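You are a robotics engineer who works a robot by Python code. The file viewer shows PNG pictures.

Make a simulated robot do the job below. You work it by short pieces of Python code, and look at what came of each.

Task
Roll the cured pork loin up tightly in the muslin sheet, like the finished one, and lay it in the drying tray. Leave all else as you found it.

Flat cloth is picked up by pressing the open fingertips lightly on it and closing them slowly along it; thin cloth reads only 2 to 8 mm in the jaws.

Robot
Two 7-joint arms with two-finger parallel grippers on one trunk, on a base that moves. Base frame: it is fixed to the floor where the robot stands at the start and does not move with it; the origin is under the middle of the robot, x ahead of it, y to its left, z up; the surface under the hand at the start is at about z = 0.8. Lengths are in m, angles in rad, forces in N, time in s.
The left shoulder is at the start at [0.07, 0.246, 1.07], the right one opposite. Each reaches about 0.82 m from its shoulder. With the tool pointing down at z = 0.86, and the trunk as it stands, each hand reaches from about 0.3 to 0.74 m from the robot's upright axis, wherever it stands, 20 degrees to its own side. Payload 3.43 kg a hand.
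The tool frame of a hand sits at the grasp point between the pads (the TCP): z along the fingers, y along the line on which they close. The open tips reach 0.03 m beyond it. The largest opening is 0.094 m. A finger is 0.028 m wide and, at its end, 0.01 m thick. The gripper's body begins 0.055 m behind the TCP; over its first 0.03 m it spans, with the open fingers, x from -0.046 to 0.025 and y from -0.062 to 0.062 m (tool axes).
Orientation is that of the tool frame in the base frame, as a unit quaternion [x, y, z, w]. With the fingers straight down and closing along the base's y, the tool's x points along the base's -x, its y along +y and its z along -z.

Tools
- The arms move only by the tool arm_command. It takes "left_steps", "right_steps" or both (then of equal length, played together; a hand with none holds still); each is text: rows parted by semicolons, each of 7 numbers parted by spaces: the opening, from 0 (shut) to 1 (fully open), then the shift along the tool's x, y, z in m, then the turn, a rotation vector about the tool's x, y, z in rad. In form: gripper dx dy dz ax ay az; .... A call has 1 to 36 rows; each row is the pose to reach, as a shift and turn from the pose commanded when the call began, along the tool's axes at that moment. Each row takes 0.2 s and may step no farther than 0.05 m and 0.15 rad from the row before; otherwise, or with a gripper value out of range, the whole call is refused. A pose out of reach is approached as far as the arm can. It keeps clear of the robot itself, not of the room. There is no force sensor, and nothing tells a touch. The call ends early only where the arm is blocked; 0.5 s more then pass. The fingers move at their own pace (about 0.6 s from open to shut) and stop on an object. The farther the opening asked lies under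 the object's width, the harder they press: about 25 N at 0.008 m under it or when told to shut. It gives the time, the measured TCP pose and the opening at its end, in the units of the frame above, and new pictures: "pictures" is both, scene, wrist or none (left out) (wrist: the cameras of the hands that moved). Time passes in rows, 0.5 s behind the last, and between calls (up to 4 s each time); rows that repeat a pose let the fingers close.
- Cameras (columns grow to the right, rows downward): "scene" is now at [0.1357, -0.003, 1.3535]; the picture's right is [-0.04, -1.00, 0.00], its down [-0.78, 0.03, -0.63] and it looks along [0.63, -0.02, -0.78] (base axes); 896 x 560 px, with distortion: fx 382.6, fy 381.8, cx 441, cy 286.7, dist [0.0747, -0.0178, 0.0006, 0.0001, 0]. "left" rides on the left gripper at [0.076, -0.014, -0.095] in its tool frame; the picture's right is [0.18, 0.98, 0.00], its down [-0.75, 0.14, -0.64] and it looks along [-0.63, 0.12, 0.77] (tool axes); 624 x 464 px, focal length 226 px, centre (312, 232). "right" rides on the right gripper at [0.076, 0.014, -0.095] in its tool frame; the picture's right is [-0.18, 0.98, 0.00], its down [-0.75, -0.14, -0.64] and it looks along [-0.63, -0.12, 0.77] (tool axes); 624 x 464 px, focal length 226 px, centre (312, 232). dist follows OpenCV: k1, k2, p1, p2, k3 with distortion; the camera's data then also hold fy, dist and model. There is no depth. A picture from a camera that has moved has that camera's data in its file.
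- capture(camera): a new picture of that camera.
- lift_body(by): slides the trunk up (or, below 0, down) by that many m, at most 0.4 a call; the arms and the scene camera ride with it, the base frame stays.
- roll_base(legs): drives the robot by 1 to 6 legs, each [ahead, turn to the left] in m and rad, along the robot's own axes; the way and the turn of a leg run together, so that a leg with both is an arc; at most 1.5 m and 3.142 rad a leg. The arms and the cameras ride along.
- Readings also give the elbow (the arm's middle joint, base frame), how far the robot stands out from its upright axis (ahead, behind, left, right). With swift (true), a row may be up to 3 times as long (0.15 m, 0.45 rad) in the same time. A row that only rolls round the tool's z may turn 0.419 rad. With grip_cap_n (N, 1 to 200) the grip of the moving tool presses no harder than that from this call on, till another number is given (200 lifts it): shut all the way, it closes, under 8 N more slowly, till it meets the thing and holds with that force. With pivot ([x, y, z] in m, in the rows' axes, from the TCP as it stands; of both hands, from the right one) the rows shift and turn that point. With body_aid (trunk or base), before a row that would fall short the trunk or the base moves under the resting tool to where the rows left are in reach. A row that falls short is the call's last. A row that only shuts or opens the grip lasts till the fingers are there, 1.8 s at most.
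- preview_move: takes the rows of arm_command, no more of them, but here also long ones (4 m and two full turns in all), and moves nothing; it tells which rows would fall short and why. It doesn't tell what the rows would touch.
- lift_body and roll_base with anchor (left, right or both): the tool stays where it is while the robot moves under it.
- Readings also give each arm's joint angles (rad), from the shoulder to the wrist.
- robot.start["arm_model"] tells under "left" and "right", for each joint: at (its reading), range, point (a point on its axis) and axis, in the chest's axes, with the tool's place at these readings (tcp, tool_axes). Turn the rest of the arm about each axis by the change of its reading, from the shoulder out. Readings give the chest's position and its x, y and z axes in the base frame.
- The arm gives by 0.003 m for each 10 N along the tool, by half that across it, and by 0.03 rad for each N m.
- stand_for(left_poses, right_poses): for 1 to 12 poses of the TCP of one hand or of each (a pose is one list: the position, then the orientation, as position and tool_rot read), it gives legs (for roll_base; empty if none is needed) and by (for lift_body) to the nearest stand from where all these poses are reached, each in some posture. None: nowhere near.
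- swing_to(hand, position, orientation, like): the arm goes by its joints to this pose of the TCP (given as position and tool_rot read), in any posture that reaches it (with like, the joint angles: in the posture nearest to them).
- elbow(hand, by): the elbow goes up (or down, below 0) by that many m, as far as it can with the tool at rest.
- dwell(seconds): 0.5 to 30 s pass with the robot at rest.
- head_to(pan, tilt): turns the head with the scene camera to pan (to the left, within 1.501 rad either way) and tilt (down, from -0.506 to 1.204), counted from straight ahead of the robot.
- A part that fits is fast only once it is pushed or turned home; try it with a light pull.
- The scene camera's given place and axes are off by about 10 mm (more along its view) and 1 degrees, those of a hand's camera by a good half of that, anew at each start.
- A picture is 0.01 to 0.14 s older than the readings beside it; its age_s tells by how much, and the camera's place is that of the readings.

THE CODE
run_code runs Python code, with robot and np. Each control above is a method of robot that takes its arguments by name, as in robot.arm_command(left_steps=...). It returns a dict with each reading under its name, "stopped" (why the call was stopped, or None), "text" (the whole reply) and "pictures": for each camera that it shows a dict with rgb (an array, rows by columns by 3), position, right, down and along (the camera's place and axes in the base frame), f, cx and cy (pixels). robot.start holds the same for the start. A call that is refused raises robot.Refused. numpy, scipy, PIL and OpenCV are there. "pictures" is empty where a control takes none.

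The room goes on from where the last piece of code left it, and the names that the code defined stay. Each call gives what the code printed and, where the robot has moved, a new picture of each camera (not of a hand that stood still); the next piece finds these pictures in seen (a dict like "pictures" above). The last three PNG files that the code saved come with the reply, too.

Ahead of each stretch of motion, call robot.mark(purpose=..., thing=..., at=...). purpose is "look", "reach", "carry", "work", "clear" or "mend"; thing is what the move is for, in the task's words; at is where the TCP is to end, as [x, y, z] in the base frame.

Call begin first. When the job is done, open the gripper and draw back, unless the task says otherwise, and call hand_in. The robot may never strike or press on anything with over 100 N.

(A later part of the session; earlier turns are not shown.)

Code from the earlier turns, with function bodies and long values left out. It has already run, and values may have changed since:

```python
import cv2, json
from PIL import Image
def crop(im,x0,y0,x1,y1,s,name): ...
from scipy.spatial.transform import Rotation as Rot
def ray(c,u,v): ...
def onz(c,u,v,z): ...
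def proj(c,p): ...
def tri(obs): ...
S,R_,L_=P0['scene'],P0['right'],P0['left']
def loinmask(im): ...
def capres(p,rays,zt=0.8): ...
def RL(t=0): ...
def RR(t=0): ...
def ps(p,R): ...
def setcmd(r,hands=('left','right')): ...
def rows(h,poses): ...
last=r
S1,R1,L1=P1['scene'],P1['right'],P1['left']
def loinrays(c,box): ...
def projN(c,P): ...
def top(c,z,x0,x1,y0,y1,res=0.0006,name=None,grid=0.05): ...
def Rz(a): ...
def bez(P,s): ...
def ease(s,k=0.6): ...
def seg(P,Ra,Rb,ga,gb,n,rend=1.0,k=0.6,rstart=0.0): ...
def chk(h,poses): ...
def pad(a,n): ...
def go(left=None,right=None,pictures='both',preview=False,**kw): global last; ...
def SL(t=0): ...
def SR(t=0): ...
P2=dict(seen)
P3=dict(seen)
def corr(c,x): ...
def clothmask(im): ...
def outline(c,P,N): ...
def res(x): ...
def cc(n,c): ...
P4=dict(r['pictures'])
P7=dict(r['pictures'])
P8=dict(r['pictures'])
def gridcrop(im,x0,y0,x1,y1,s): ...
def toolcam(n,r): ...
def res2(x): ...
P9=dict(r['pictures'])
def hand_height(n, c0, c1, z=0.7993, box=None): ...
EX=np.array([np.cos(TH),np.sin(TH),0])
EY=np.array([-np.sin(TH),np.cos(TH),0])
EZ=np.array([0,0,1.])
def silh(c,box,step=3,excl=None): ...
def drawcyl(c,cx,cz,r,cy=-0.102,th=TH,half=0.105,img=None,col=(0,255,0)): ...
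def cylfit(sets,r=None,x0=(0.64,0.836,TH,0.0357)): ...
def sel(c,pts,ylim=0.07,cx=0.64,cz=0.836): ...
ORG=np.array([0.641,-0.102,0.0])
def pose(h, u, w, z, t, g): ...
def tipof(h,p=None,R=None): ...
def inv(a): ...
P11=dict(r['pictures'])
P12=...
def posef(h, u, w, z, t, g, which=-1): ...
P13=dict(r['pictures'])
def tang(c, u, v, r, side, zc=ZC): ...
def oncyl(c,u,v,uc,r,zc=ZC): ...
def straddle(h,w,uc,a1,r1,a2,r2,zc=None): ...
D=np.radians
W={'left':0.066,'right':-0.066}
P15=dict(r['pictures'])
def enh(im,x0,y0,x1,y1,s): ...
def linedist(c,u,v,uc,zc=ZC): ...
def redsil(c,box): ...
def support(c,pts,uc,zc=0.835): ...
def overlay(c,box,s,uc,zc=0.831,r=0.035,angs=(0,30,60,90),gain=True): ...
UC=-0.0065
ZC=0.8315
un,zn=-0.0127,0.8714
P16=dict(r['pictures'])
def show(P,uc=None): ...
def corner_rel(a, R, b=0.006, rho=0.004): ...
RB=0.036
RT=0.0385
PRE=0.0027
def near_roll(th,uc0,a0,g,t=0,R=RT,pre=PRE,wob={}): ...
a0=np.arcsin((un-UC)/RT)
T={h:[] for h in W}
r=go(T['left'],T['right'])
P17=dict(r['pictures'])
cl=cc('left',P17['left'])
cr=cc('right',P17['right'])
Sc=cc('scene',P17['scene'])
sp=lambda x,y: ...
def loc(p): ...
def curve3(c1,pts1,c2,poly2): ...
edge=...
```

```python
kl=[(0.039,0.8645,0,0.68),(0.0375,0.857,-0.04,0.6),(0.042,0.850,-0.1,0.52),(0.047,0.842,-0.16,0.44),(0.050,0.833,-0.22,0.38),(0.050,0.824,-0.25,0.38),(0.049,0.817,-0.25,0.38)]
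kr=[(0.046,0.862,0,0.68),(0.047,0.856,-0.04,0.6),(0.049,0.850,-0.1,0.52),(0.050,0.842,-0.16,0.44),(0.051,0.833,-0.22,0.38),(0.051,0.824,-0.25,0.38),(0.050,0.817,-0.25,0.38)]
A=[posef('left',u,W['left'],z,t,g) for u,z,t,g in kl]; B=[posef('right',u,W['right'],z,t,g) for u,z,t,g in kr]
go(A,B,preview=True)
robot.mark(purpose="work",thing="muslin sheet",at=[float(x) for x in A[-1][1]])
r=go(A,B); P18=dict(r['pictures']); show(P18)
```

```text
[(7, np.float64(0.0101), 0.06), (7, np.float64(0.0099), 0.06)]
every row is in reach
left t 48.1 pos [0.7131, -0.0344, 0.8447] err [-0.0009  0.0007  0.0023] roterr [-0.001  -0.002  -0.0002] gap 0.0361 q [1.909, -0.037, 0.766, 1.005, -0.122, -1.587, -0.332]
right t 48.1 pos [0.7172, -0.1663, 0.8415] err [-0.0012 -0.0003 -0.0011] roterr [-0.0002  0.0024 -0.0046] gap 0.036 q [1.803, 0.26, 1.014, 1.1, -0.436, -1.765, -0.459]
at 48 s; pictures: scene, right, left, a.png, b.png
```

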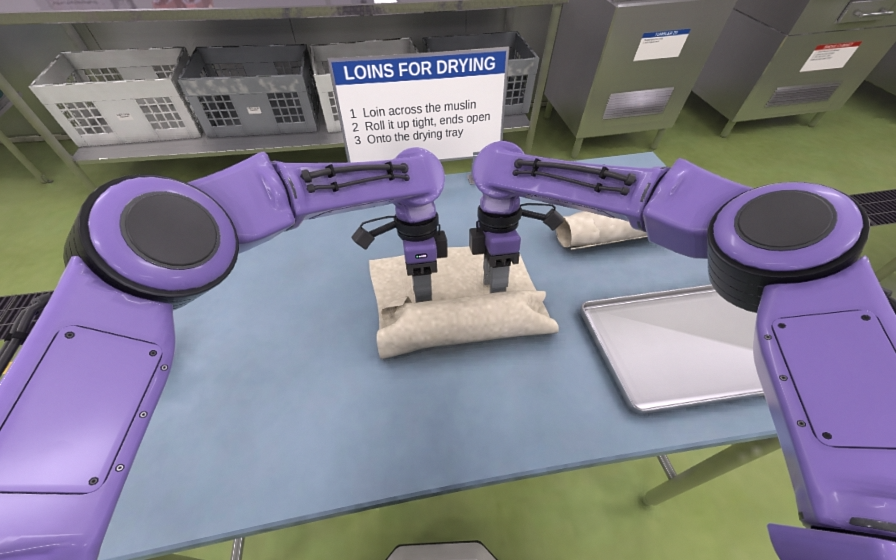

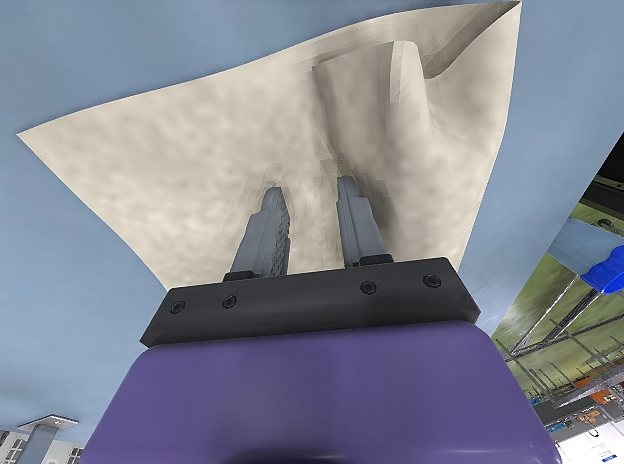

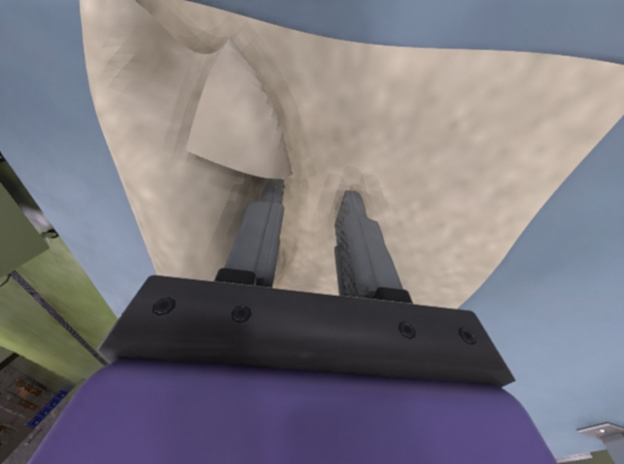

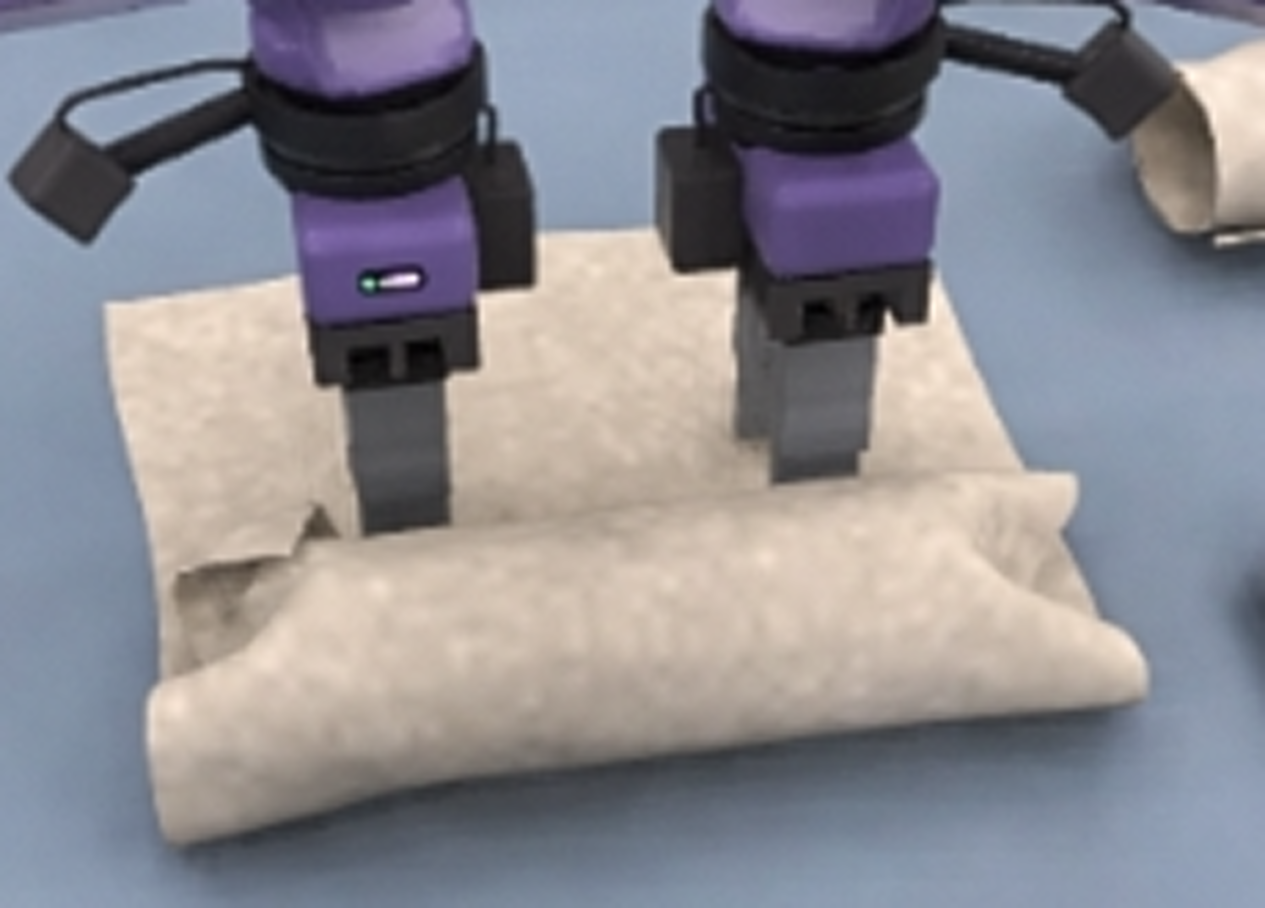

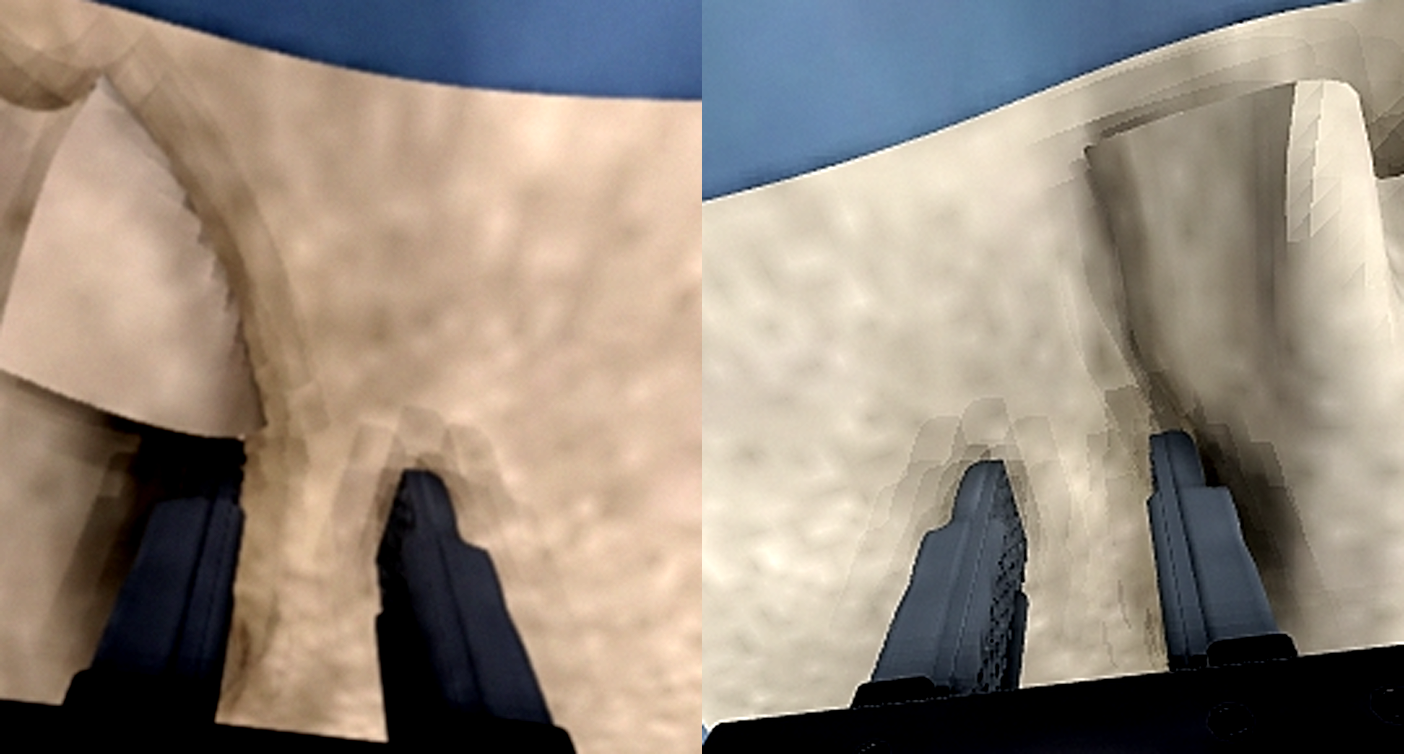

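```python
cl=cc('left',P18['left']); cr=cc('right',P18['right']); Sc=cc('scene',P18['scene'])
for nm,a,b in(('corner',(188,153),sp(177,571)),('inner',(289,178),sp(319,505)),('mid',(240,172),sp(292,554)),('outer',(230,40),sp(176,672))):
    p,e=tri([(cl,*a),(Sc,*b)]); print(nm,loc(p),e)
for z in(0.8,0.81,0.82): print(z,'outer',loc(onz(cl,230,40,z)),'inner',loc(onz(cl,290,175,z)),'R corner',loc(onz(cr,313,67,z)),'R edge',loc(onz(cr,333,150,z)))
print('near sil scene',[tang(Sc,*sp(x,y),0.036,-1,0.83) for x,y in((400,785),(650,756),(900,727))])
print('far sil scene',[tang(Sc,*sp(x,y),0.036,1,0.83) for x,y in((400,531),(500,521),(650,500),(780,485))])
Image.fromarray(gridcrop(cl['rgb'],140,10,340,230,5)).save('a.png')
crop(Sc['rgb'],368,280,440,345,14,'b.png')
```

```text
corner [0.0219 0.1201 0.8679] [0.016, 0.016]
inner [0.0559 0.0906 0.8377] [0.0008, 0.0008]
mid [0.0335 0.0965 0.8475] [0.0055, 0.0055]
outer [0.014  0.1392 0.8162] [0.0016, 0.0016]
0.8 outer [0.0049 0.1369 0.8   ] inner [0.0463 0.0727 0.8   ] R corner [ 0.049  -0.1384  0.8   ] R edge [ 0.0438 -0.0918  0.8   ]
0.81 outer [0.0106 0.1373 0.81  ] inner [0.049  0.0777 0.81  ] R corner [ 0.0514 -0.139   0.81  ] R edge [ 0.0466 -0.0956  0.81  ]
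0.82 outer [0.0163 0.1377 0.82  ] inner [0.0517 0.0827 0.82  ] R corner [ 0.0538 -0.1397  0.82  ] R edge [ 0.0494 -0.0994  0.82  ]
near sil scene [(np.float64(-0.0025), np.float64(0.077)), (np.float64(-0.0038), np.float64(0.002)), (np.float64(-0.005), np.float64(-0.076))]
far sil scene [(np.float64(0.002), np.float64(0.068)), (np.float64(0.0012), np.float64(0.038)), (np.float64(0.0024), np.float64(-0.009)), (np.float64(0.0022), np.float64(-0.05))]
at 48 s; pictures: a.png, b.png
```

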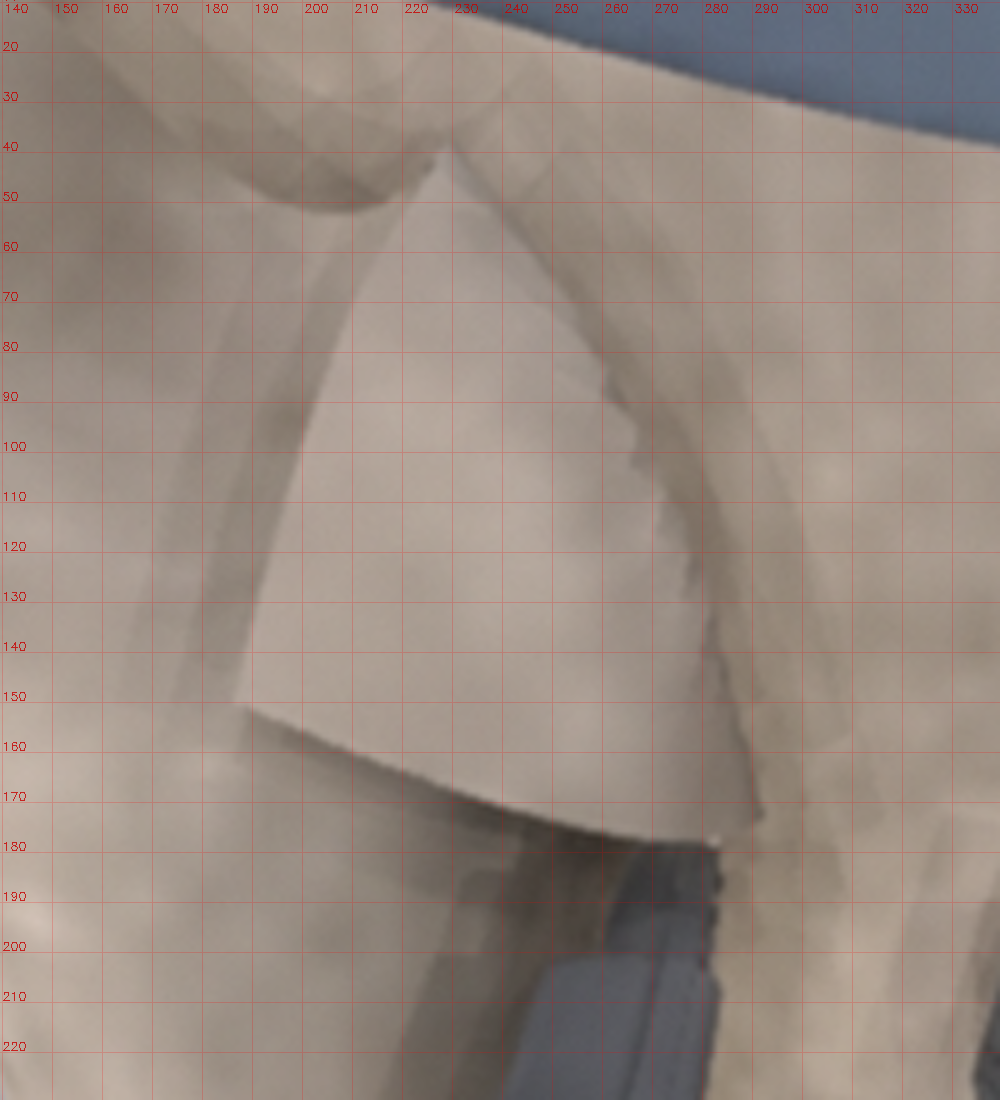

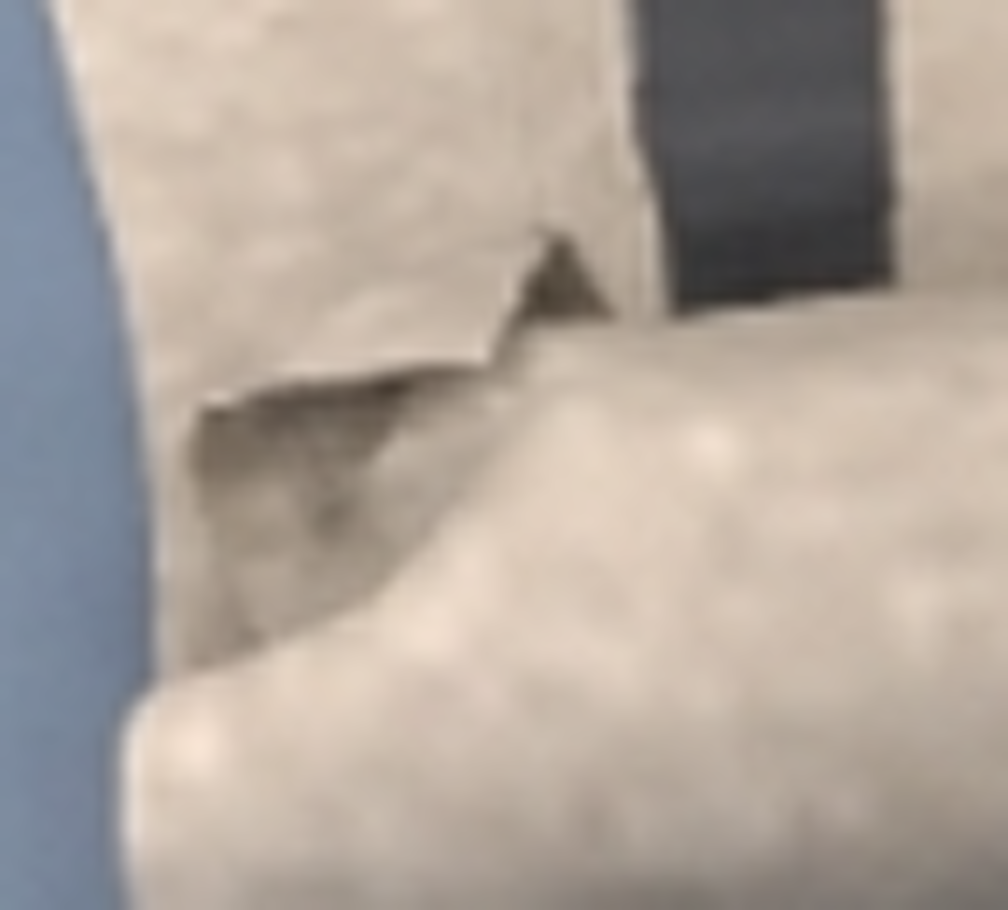

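```python
UC=-0.001; ZC=0.830; GR=0.44
kl=[(0.049,0.080,0.820,-0.22),(0.047,0.097,0.822,-0.16),(0.044,0.115,0.822,-0.1),(0.044,0.132,0.821,-0.06),(0.052,0.146,0.822,-0.03),(0.062,0.150,0.836,0),(0.062,0.14,0.86,0),(0.048,0.118,0.882,0),(0.018,0.092,0.892,0),(-0.02,0.074,0.892,0),(-0.05,0.067,0.886,0),(-0.065,0.066,0.878,0)]
kr=[(0.054,-0.066,0.819,-0.22),(0.058,-0.066,0.825,-0.16),(0.060,-0.066,0.835,-0.1),(0.060,-0.066,0.846,-0.06),(0.058,-0.066,0.858,-0.03),(0.053,-0.066,0.869,0),(0.044,-0.066,0.879,0),(0.029,-0.066,0.887,0),(0.006,-0.066,0.892,0),(-0.024,-0.066,0.892,0),(-0.05,-0.066,0.886,0),(-0.065,-0.066,0.878,0)]
gs=[0.38]*7+[GR]*5
A=[posef('left',u,w,z,t,g) for (u,w,z,t),g in zip(kl,gs)]; B=[posef('right',u,w,z,t,g) for (u,w,z,t),g in zip(kr,gs)]
go(A,B,preview=True)
robot.mark(purpose="work",thing="muslin sheet",at=[float(x) for x in A[-1][1]])
r=go(A,B); P19=dict(r['pictures'])
def show(P):
    crop(P['scene']['rgb'],350,205,580,370,5.5,'a.png')
    Image.fromarray(np.hstack([enh(P['left']['rgb'],190,0,520,300,2.1),enh(P['right']['rgb'],105,0,435,300,2.1)])).save('b.png')
show(P19)
```

```text
[(12, np.float64(0.042), 0.06), (12, np.float64(0.03), 0.06)]
every row is in reach
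left t 51.4 pos [0.5959, -0.0371, 0.9088] err [-0.0001  0.0011  0.    ] roterr [-0.0028 -0.0029  0.0023] gap 0.0411 q [2.416, 0.077, 0.798, 1.791, -0.379, -1.119, -0.098]
right t 51.4 pos [0.5994, -0.1678, 0.9097] err [-0.      0.0013  0.0007] roterr [-0.0028 -0.0029 -0.0034] gap 0.041 q [2.19, 0.63, 0.977, 1.953, -0.745, -1.463, -0.15]
at 51 s; pictures: scene, right, left, a.png, b.png
```

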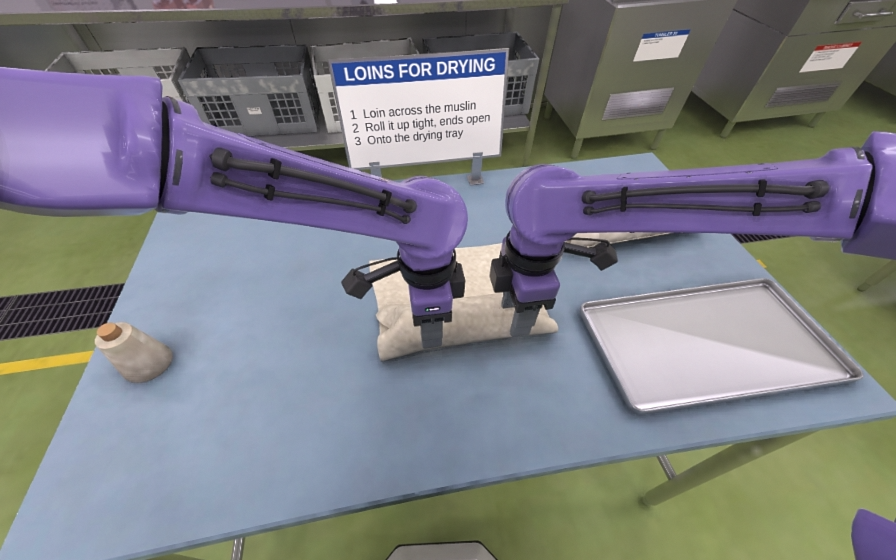

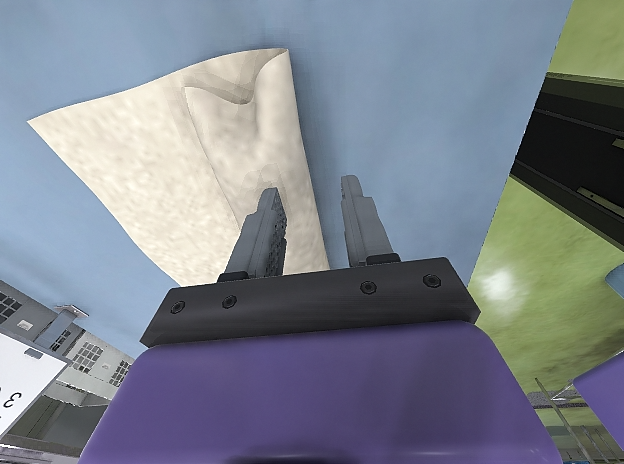

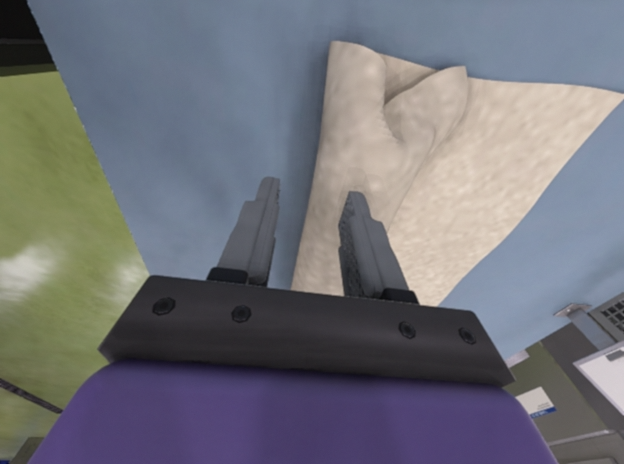

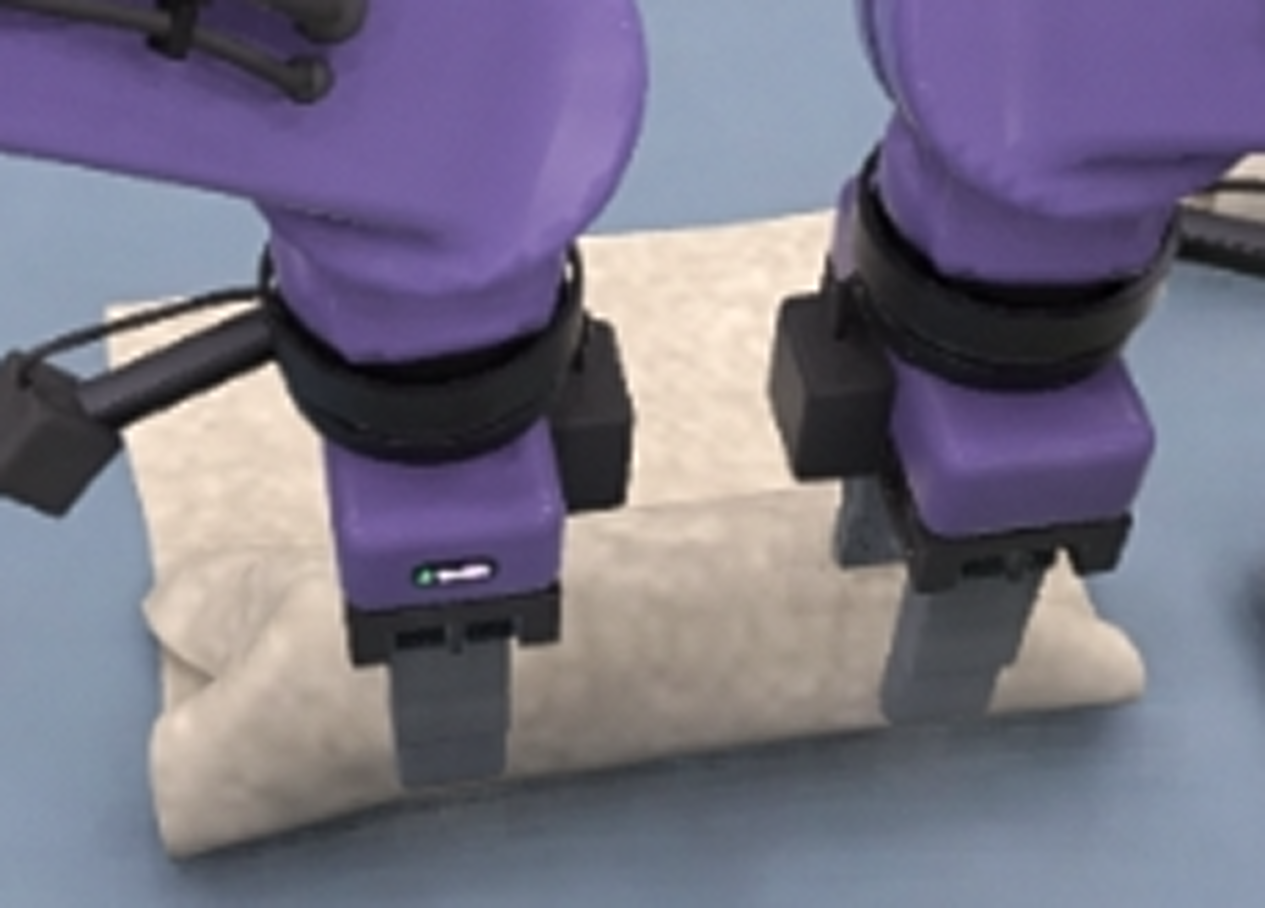

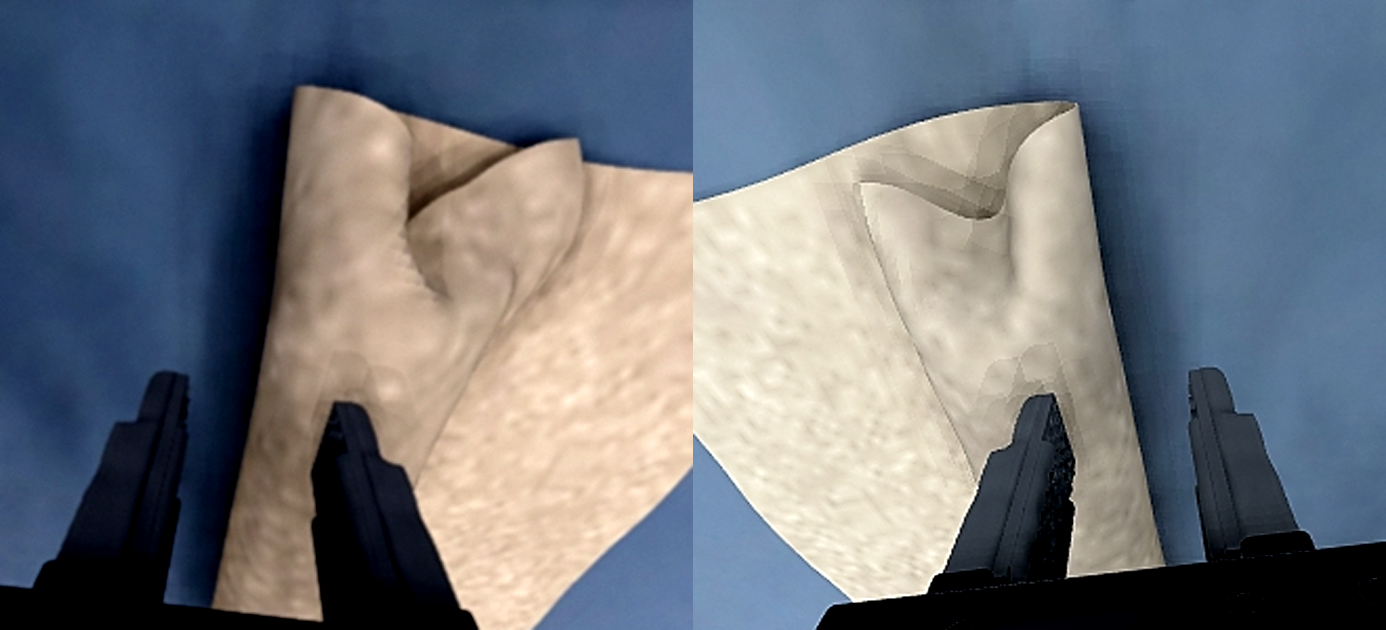

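```python
cl=cc('left',P19['left']); cr=cc('right',P19['right']); Sc=cc('scene',P19['scene'])
lp=lambda x,y:(190+(x+0.5)/2.1-0.5,(y+0.5)/2.1-0.5); rp=lambda x,y:(105+(x-693+0.5)/2.1-0.5,(y+0.5)/2.1-0.5)
def sup(c,pts,uc,zc):
    out=[]
    for u,v in pts:
        o,d=ray(c,float(u),float(v)); o=o-ORG; o2=np.array([o@EX-uc,o[2]-zc]); d2=np.array([d@EX,d[2]]); s=np.linalg.norm(d2); d2/=s; t=-(o2@d2); q=o2+t*d2
        out.append('%d:%.1f@%.2f'%(np.degrees(np.arctan2(q[0],q[1])),1000*np.linalg.norm(q),o@EY+t/s*(d@EY)))
    return out
print('L near',sup(cl,[lp(263,350),lp(240,470),lp(215,600)],UC,ZC),'far',sup(cl,[lp(480,365),lp(450,420),lp(420,480)],UC,ZC))
print('R near',sup(cr,[rp(1115,350),rp(1140,460),rp(1163,560)],UC,ZC),'far',sup(cr,[rp(925,365),rp(950,420),rp(973,478)],UC,ZC))
print('S near',sup(Sc,[sp(550,776),sp(700,756),sp(850,738)],UC,ZC),'far',sup(Sc,[sp(640,507),sp(730,497),sp(820,487)],UC,ZC))
c1=cc('left',P18['left']); c2=cc('right',P18['right'])
print('P18',sup(c1,[(127,200),(143,240),(156,272)],UC,ZC),sup(c2,[(484,190),(471,225),(461,255)],UC,ZC))
Image.fromarray(np.hstack([gridcrop(c1['rgb'],90,150,200,290,5),gridcrop(c2['rgb'],430,150,540,290,5)])).save('a.png')
```

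```text
L near ['-95:40.9@0.07', '-95:40.0@0.01', '-96:38.6@-0.09'] far ['59:37.3@0.09', '59:36.9@0.06', '59:37.4@0.03']
R near ['-96:39.0@-0.07', '-96:39.8@-0.01', '-95:41.0@0.06'] far ['61:34.8@-0.08', '61:35.4@-0.06', '60:37.5@-0.03']
S near ['-120:39.6@0.03', '-120:39.5@-0.01', '-120:39.9@-0.06'] far ['53:38.0@-0.01', '53:37.8@-0.03', '53:37.6@-0.06']
P18 ['-36:37.5@0.06', '-36:37.3@0.03', '-36:37.0@0.00'] ['-39:35.2@-0.07', '-39:34.5@-0.04', '-39:34.5@-0.02']
at 51 s; pictures: a.png
```

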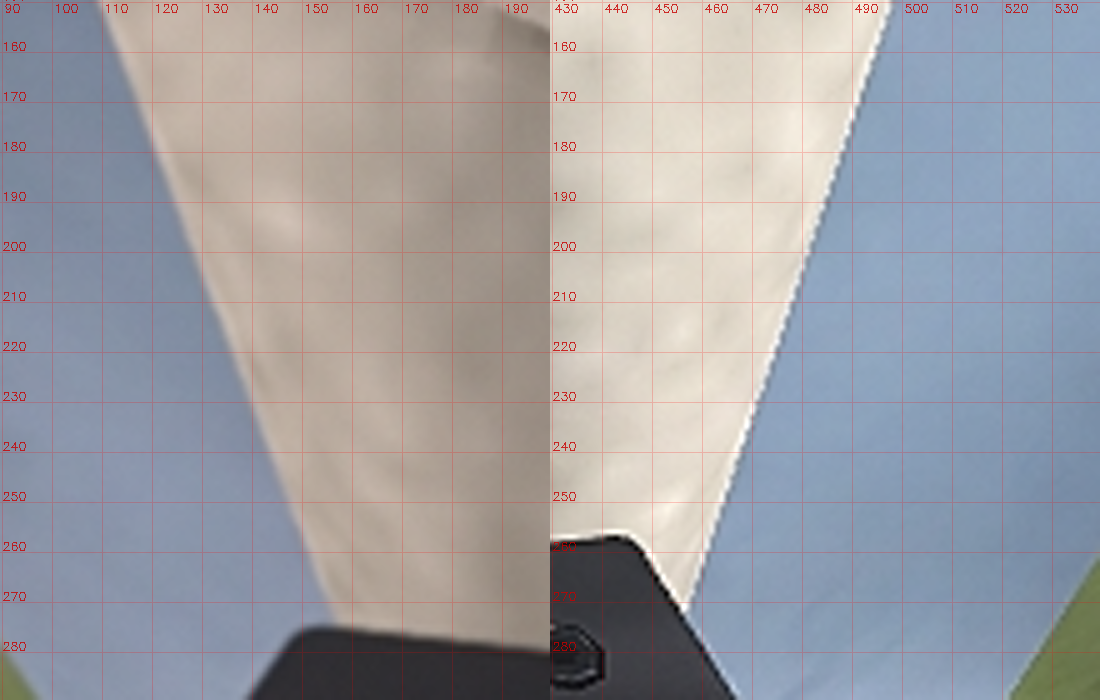

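```python
def rack(s,uc0,a_s,a_h,R,RBv,zc,pre,t=0.0):
    # hand pose while the roll has turned by s: far fingers first, then the near ones
    g=2*R*np.sin(a_h)/0.094; uc=uc0+RBv*s; a=a_s+s
    if a<=a_h:
        q=corner_rel(-a,R); return {h:posef(h,uc-q[0],W[h],zc+q[1]-pre,t,g,which=1) for h in W}
    q=corner_rel(a-2*a_h,R); return {h:posef(h,uc+q[0],W[h],zc+q[1]-pre,t,g) for h in W}
RT=0.0365; aS=-0.648; aH=np.arcsin(GR*0.094/2/RT); print(np.degrees(aH))
T={h:[] for h in W}
for pre in(-0.008,-0.001,0.004):
    q=rack(0,UC,aS,aH,RT,0.036,ZC,pre)
    for h in W: T[h].append(q[h])
S1_=aH-aS
for i in range(1,11):
    q=rack(S1_*ease(i/10,0.4),UC,aS,aH,RT,0.036,ZC,0.004)
    for h in W: T[h].append(q[h])
print(chk('left',T['left']))
robot.mark(purpose="work",thing="cured pork loin in the muslin",at=[float(x) for x in T['left'][-1][1]])
r=go(T['left'],T['right']); P20=dict(r['pictures']); show(P20); print('expected u',UC+0.036*S1_)
```

```text
34.51175756490552
(13, np.float64(0.0108), 0)
left t 54.6 pos [0.6824, -0.034, 0.8904] err [-0.0019  0.0019  0.0035] roterr [-0.0057  0.0056 -0.0005] gap 0.0415 q [2.203, 0.04, 0.756, 1.436, -0.358, -1.248, -0.239]
right t 54.6 pos [0.6848, -0.1664, 0.8906] err [-0.0029  0.0004  0.0035] roterr [-0.0057  0.0056 -0.0005] gap 0.0415 q [2.012, 0.469, 1.021, 1.559, -0.714, -1.51, -0.325]
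expected u 0.044012376805675824
at 55 s; pictures: scene, right, left, a.png, b.png
```

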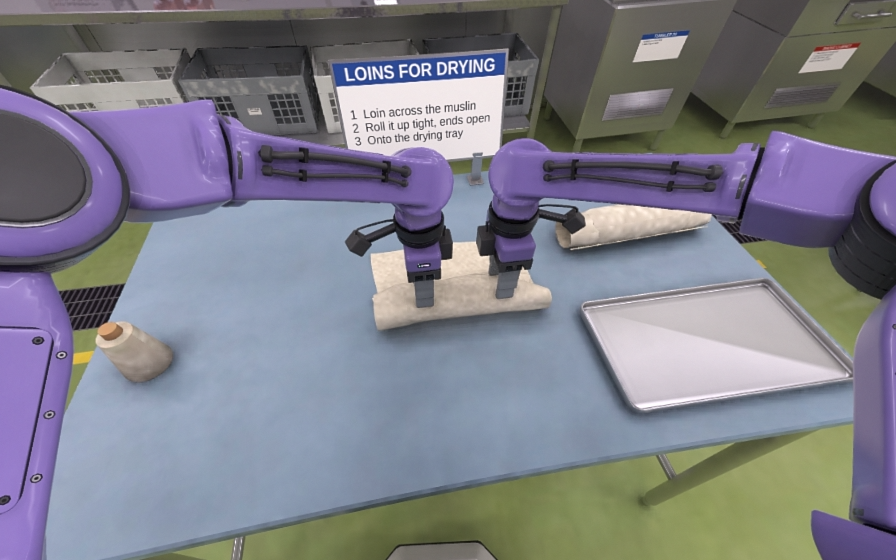

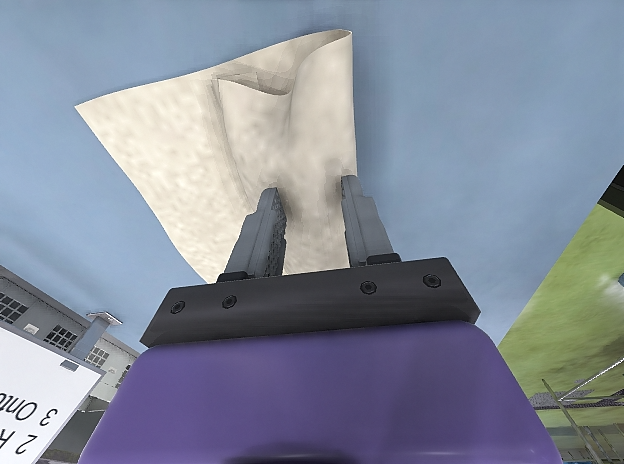

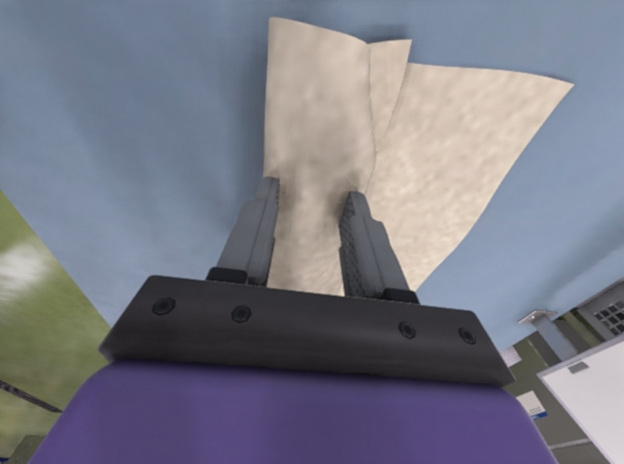

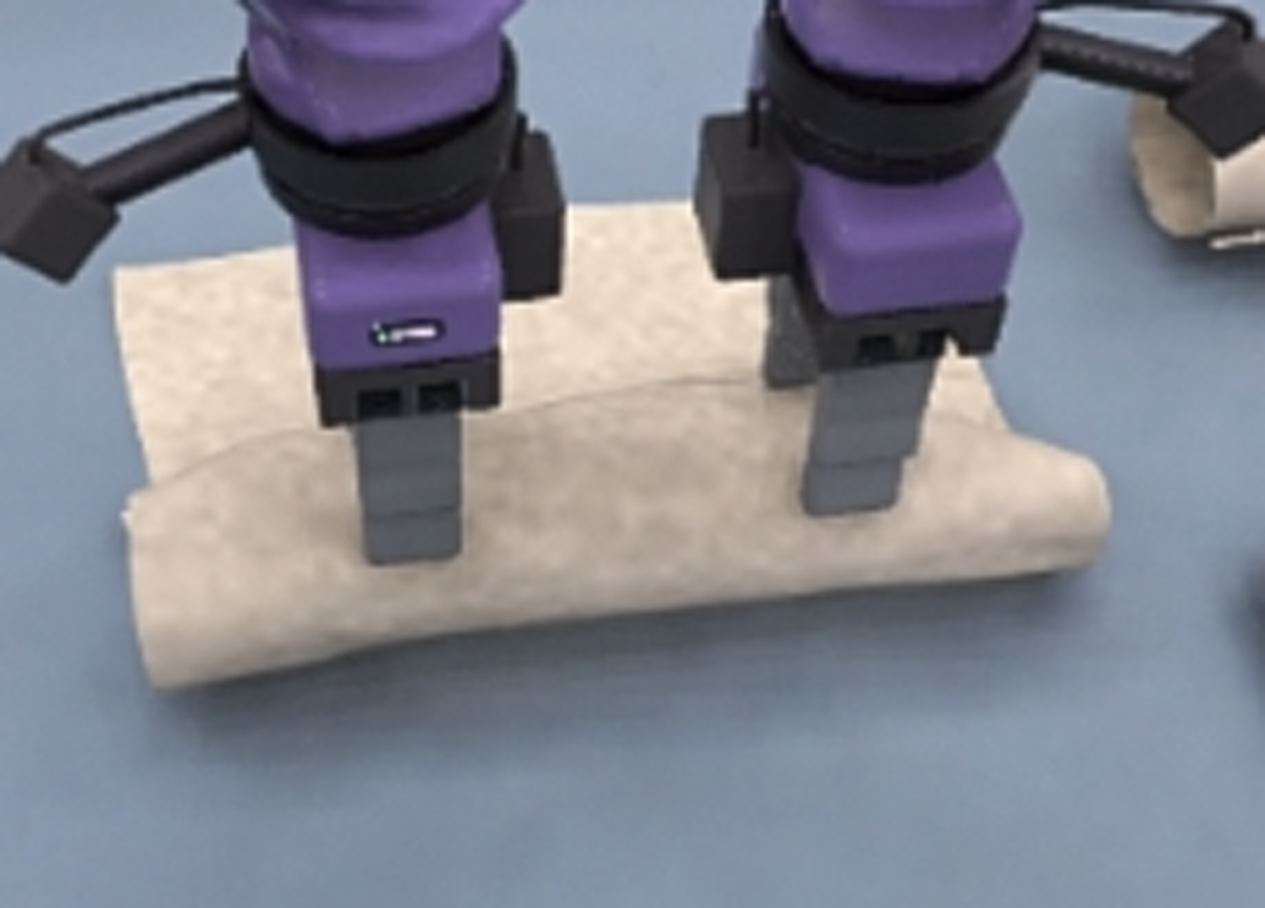

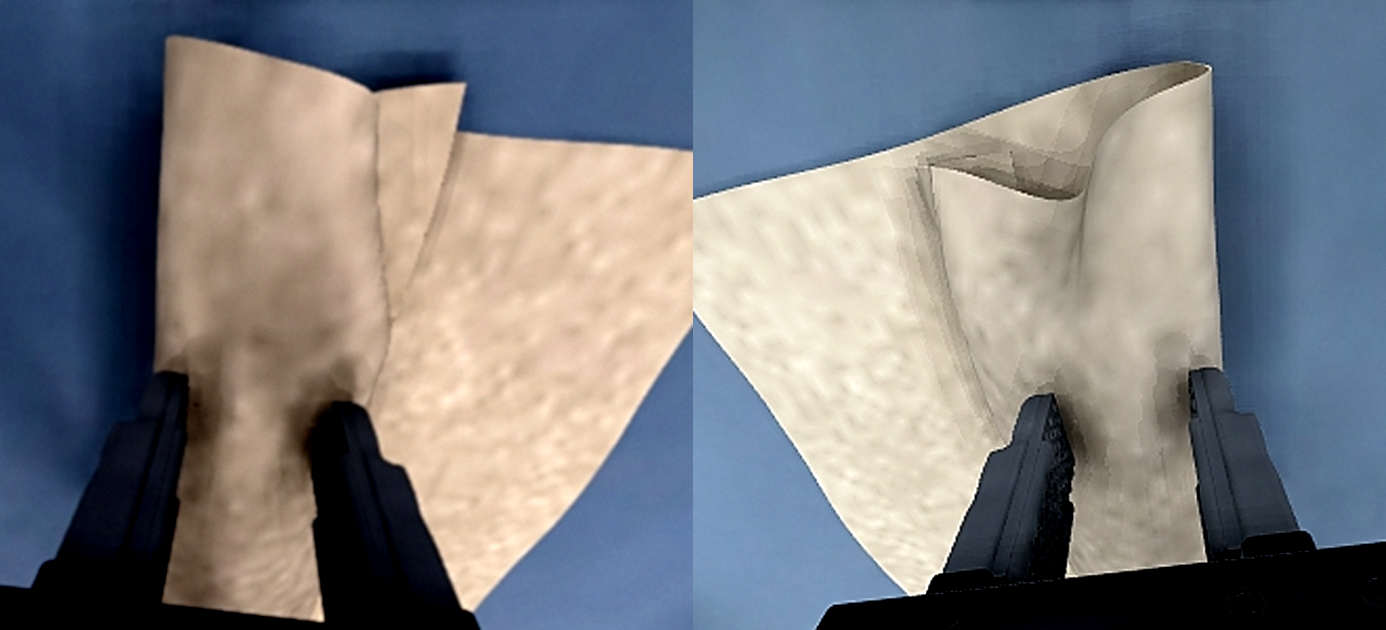

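```python
cl=cc('left',P20['left']); cr=cc('right',P20['right']); Sc=cc('scene',P20['scene'])
ZT=0.7985
print('FL',loc(onz(cl,574,84,ZT)),loc(onz(Sc,*sp(114,268),ZT)),'FR',loc(onz(cr,74,105,ZT)))
print('before FL',loc(onz(cc('left',P17['left']),497,57,ZT)),loc(onz(cc('scene',P19['scene']),*sp(107,307),ZT)),'FR',loc(onz(cc('right',P19['right']),26,121,ZT)))
uc=0.043
print('L near',sup(cl,[lp(157,350)],uc,ZC),'far',sup(cl,[lp(389,340),lp(375,390)],uc,ZC))
print('R near',sup(cr,[rp(1221,350)],uc,ZC),'far',sup(cr,[rp(958,340),rp(975,390),rp(1000,430)],uc,ZC))
print('S near',sup(Sc,[sp(400,641),sp(550,620),sp(700,605),sp(850,589)],uc,ZC),'far',sup(Sc,[sp(300,431),sp(500,413),sp(600,388),sp(680,378),sp(760,381)],uc,ZC))
a=top(cl,ZT,0.62,0.90,-0.10,0.10,0.0004); b=top(cr,ZT,0.62,0.90,-0.30,-0.10,0.0004)
Image.fromarray(np.hstack([a,b[:a.shape[0]]])).save('a.png')
Image.fromarray(np.hstack([enh(cl['rgb'],255,5,430,290,4),enh(cr['rgb'],190,5,365,290,4)])).save('b.png')
```

```text
FL [0.2095 0.1566 0.7985] [0.2101 0.1555 0.7985] FR [ 0.2141 -0.1467  0.7985]
before FL [0.1921 0.16   0.7985] [0.1909 0.1584 0.7985] FR [ 0.1986 -0.1423  0.7985]
L near ['-82:33.4@0.07'] far ['70:39.2@0.09', '69:40.7@0.08']
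R near ['-83:36.5@-0.07'] far ['66:51.3@-0.10', '65:52.6@-0.08', '66:50.1@-0.06']
S near ['-124:31.0@0.07', '-124:30.3@0.02', '-124:31.4@-0.03', '-124:32.2@-0.07'] far ['49:38.7@0.09', '49:37.2@0.03', '49:41.5@-0.00', '49:41.8@-0.03', '49:37.9@-0.05']
at 55 s; pictures: a.png, b.png
```

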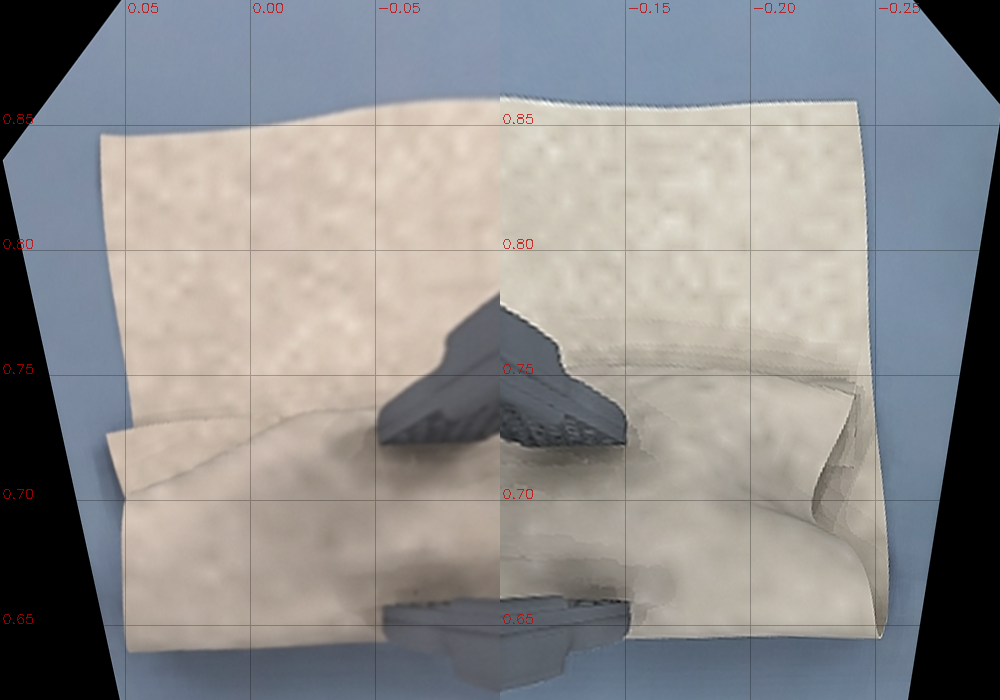

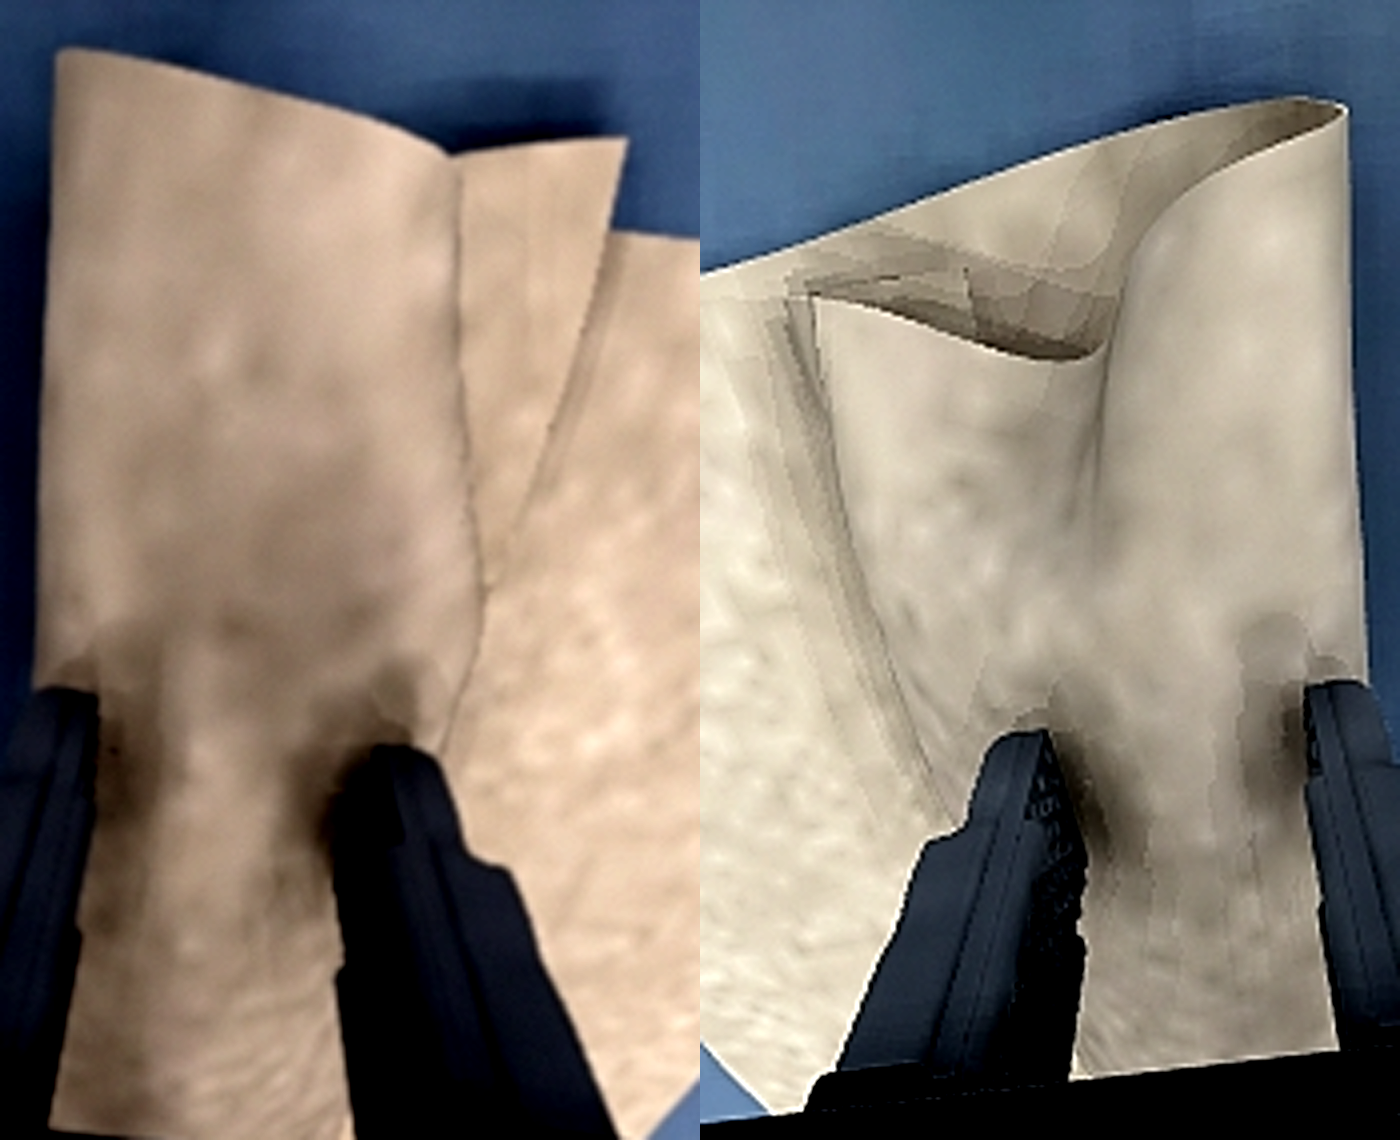

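```python
def edgepts(c,org,ex,ey,zc,ws,r=0.035):
    # sub-pixel silhouette points on both sides of the loin, scanning across it
    f=cv2.GaussianBlur(c['rgb'].astype(np.float32),(0,0),0.5); red=(f[...,0]-f[...,1])/(f[...,0]+10); out=[]
    o=c['position']-org; o2=np.array([o@ex,o[2]-zc]); a0=np.arctan2(o2[0],o2[1]); da=np.arccos(r/np.linalg.norm(o2))
    for a in(a0-da,a0+da):
        vals=[]
        for w in ws:
            rs=np.arange(0.024,0.05,0.0002); Pq=org+w*ey+zc*EZ+rs[:,None]*(np.sin(a)*ex+np.cos(a)*EZ); u,v=projN(c,Pq)
            if u.min()<1 or v.min()<1 or u.max()>red.shape[1]-2 or v.max()>red.shape[0]-2: continue
            s=cv2.remap(red,u[:,None],v[:,None],cv2.INTER_LINEAR)[:,0]; col=cv2.remap(f,u[:,None],v[:,None],cv2.INTER_LINEAR)[:,0]
            if col[-1].mean()<85 or s[:20].mean()<0.25: continue
            thr=(s[-15:].mean()+s[:35].mean())/2; j=np.where(s>thr)[0]
            if len(j) and j[-1]<len(s)-8 and col[min(j[-1]+12,len(s)-1)].mean()>75: vals.append(rs[j[-1]])
        if len(vals)>=3: out.append((a,np.median(vals),len(vals),np.linalg.norm(o2)/c['f']))
    return out
ws=np.arange(-0.065,0.066,0.005); DATA=[]
def frame(x,y,hd): return np.array([x,y,0]),np.array([-np.sin(hd),np.cos(hd),0]),np.array([-np.cos(hd),-np.sin(hd),0])
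fa=frame(0.712,0.129,0.044); fb=frame(0.714,0.108,0.003); fc=(ORG,EX,EY)
for grp,fr,lst in((0,fa,[('scene',S),('scene',S1),('right',R_),('right',R1),('left',L_),('left',L1)]),(1,frame(0.716,0.1276,0.046),[('left',P2['left'])]),(2,fb,[('scene',P3['scene']),('left',P4['left'])]),(3,fc,[('scene',P7['scene']),('left',P7['left']),('left',P8['left']),('right',P8['right']),('left',P9['left']),('right',P9['right'])]),(4,fc,[('left',P11['left']),('right',P11['right'])])):
    for n,c in lst:
        e=edgepts(cc(n,c),*fr,0.831,ws); print(grp,n,[('%d'%np.degrees(a),'%.1f'%(1000*h),k) for a,h,k,_ in e], 'sum %.1f'%(1000*sum(x[1] for x in e)) if len(e)==2 else '')
        DATA+=[(grp,*x) for x in e]
```

```text
0 scene [('-96', '35.9', 24), ('75', '35.9', 20)] sum 71.8
0 scene [('-99', '34.8', 24), ('73', '36.6', 21)] sum 71.4
0 right [('42', '33.8', 11)] 
0 right [('39', '34.2', 10)] 
0 left [('101', '36.4', 18)] 
0 left [('-75', '35.0', 18), ('92', '37.8', 23)] sum 72.8
1 left [('-78', '33.2', 9), ('64', '33.7', 10)] sum 66.9
2 scene [('-99', '37.7', 16), ('73', '34.6', 22)] sum 72.3
2 left [('-78', '33.6', 9), ('60', '36.0', 10)] sum 69.6
3 scene [('-120', '35.2', 26), ('53', '34.6', 15)] sum 69.8
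3 left [('-83', '35.2', 24), ('73', '33.5', 18)] sum 68.7
3 left [('-139', '34.5', 10), ('20', '34.4', 7)] sum 68.9
3 right [('-137', '35.8', 10), ('23', '34.0', 4)] sum 69.8
3 left [('-141', '34.4', 6), ('17', '33.7', 6)] sum 68.1
3 right [('-140', '37.0', 10), ('20', '32.2', 3)] sum 69.2
4 left [('-118', '36.0', 19), ('41', '34.2', 11)] sum 70.2
4 right [('-117', '36.0', 19), ('43', '34.0', 3)] sum 70.0
at 55 s; pictures: none, as the robot has not moved
```

```python
cr=cc('right',P15['right']); cl=cc('left',P15['left'])
print('chest corner', tri([(cr,488,264),(cc('right',P13['right']),522,285),(cc('right',P12['right']),516,284)]))
print('chest corner L', tri([(cl,80,174),(cc('left',P13['left']),29,194),(cc('left',P12['left']),41,196)]))
c=cc('right',P8['right']); c2=cc('right',P2['right'])
print('column foot',tri([(c,460,91),(c2,442,91)]),tri([(c,438,174),(c2,424,167)]))
for z in(0.2,0.25,0.3): print(z,onz(c,462,95,z),onz(c,443,170,z))
Image.fromarray(np.hstack([gridcrop(cr['rgb'],400,30,624,330,3),gridcrop(cl['rgb'],0,0,224,300,3)])).save('a.png')
```

```text
chest corner (array([0.2346, 0.2045, 0.8983]), [0.0075, 0.0063, 0.0023])
chest corner L (array([ 0.2441, -0.1937,  0.9037]), [0.0015, 0.0012, 0.0003])
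column foot (array([ 0.1259, -0.1329,  0.2978]), [0.0011, 0.0011]) (array([0.1555, 0.0677, 0.3338]), [0.0016, 0.0016])
0.2 [ 0.066  -0.1001  0.2   ] [0.0718 0.1266 0.2   ]
0.25 [ 0.0931 -0.1114  0.25  ] [0.0985 0.1001 0.25  ]
0.3 [ 0.1201 -0.1227  0.3   ] [0.1252 0.0736 0.3   ]
at 55 s; pictures: a.png
```

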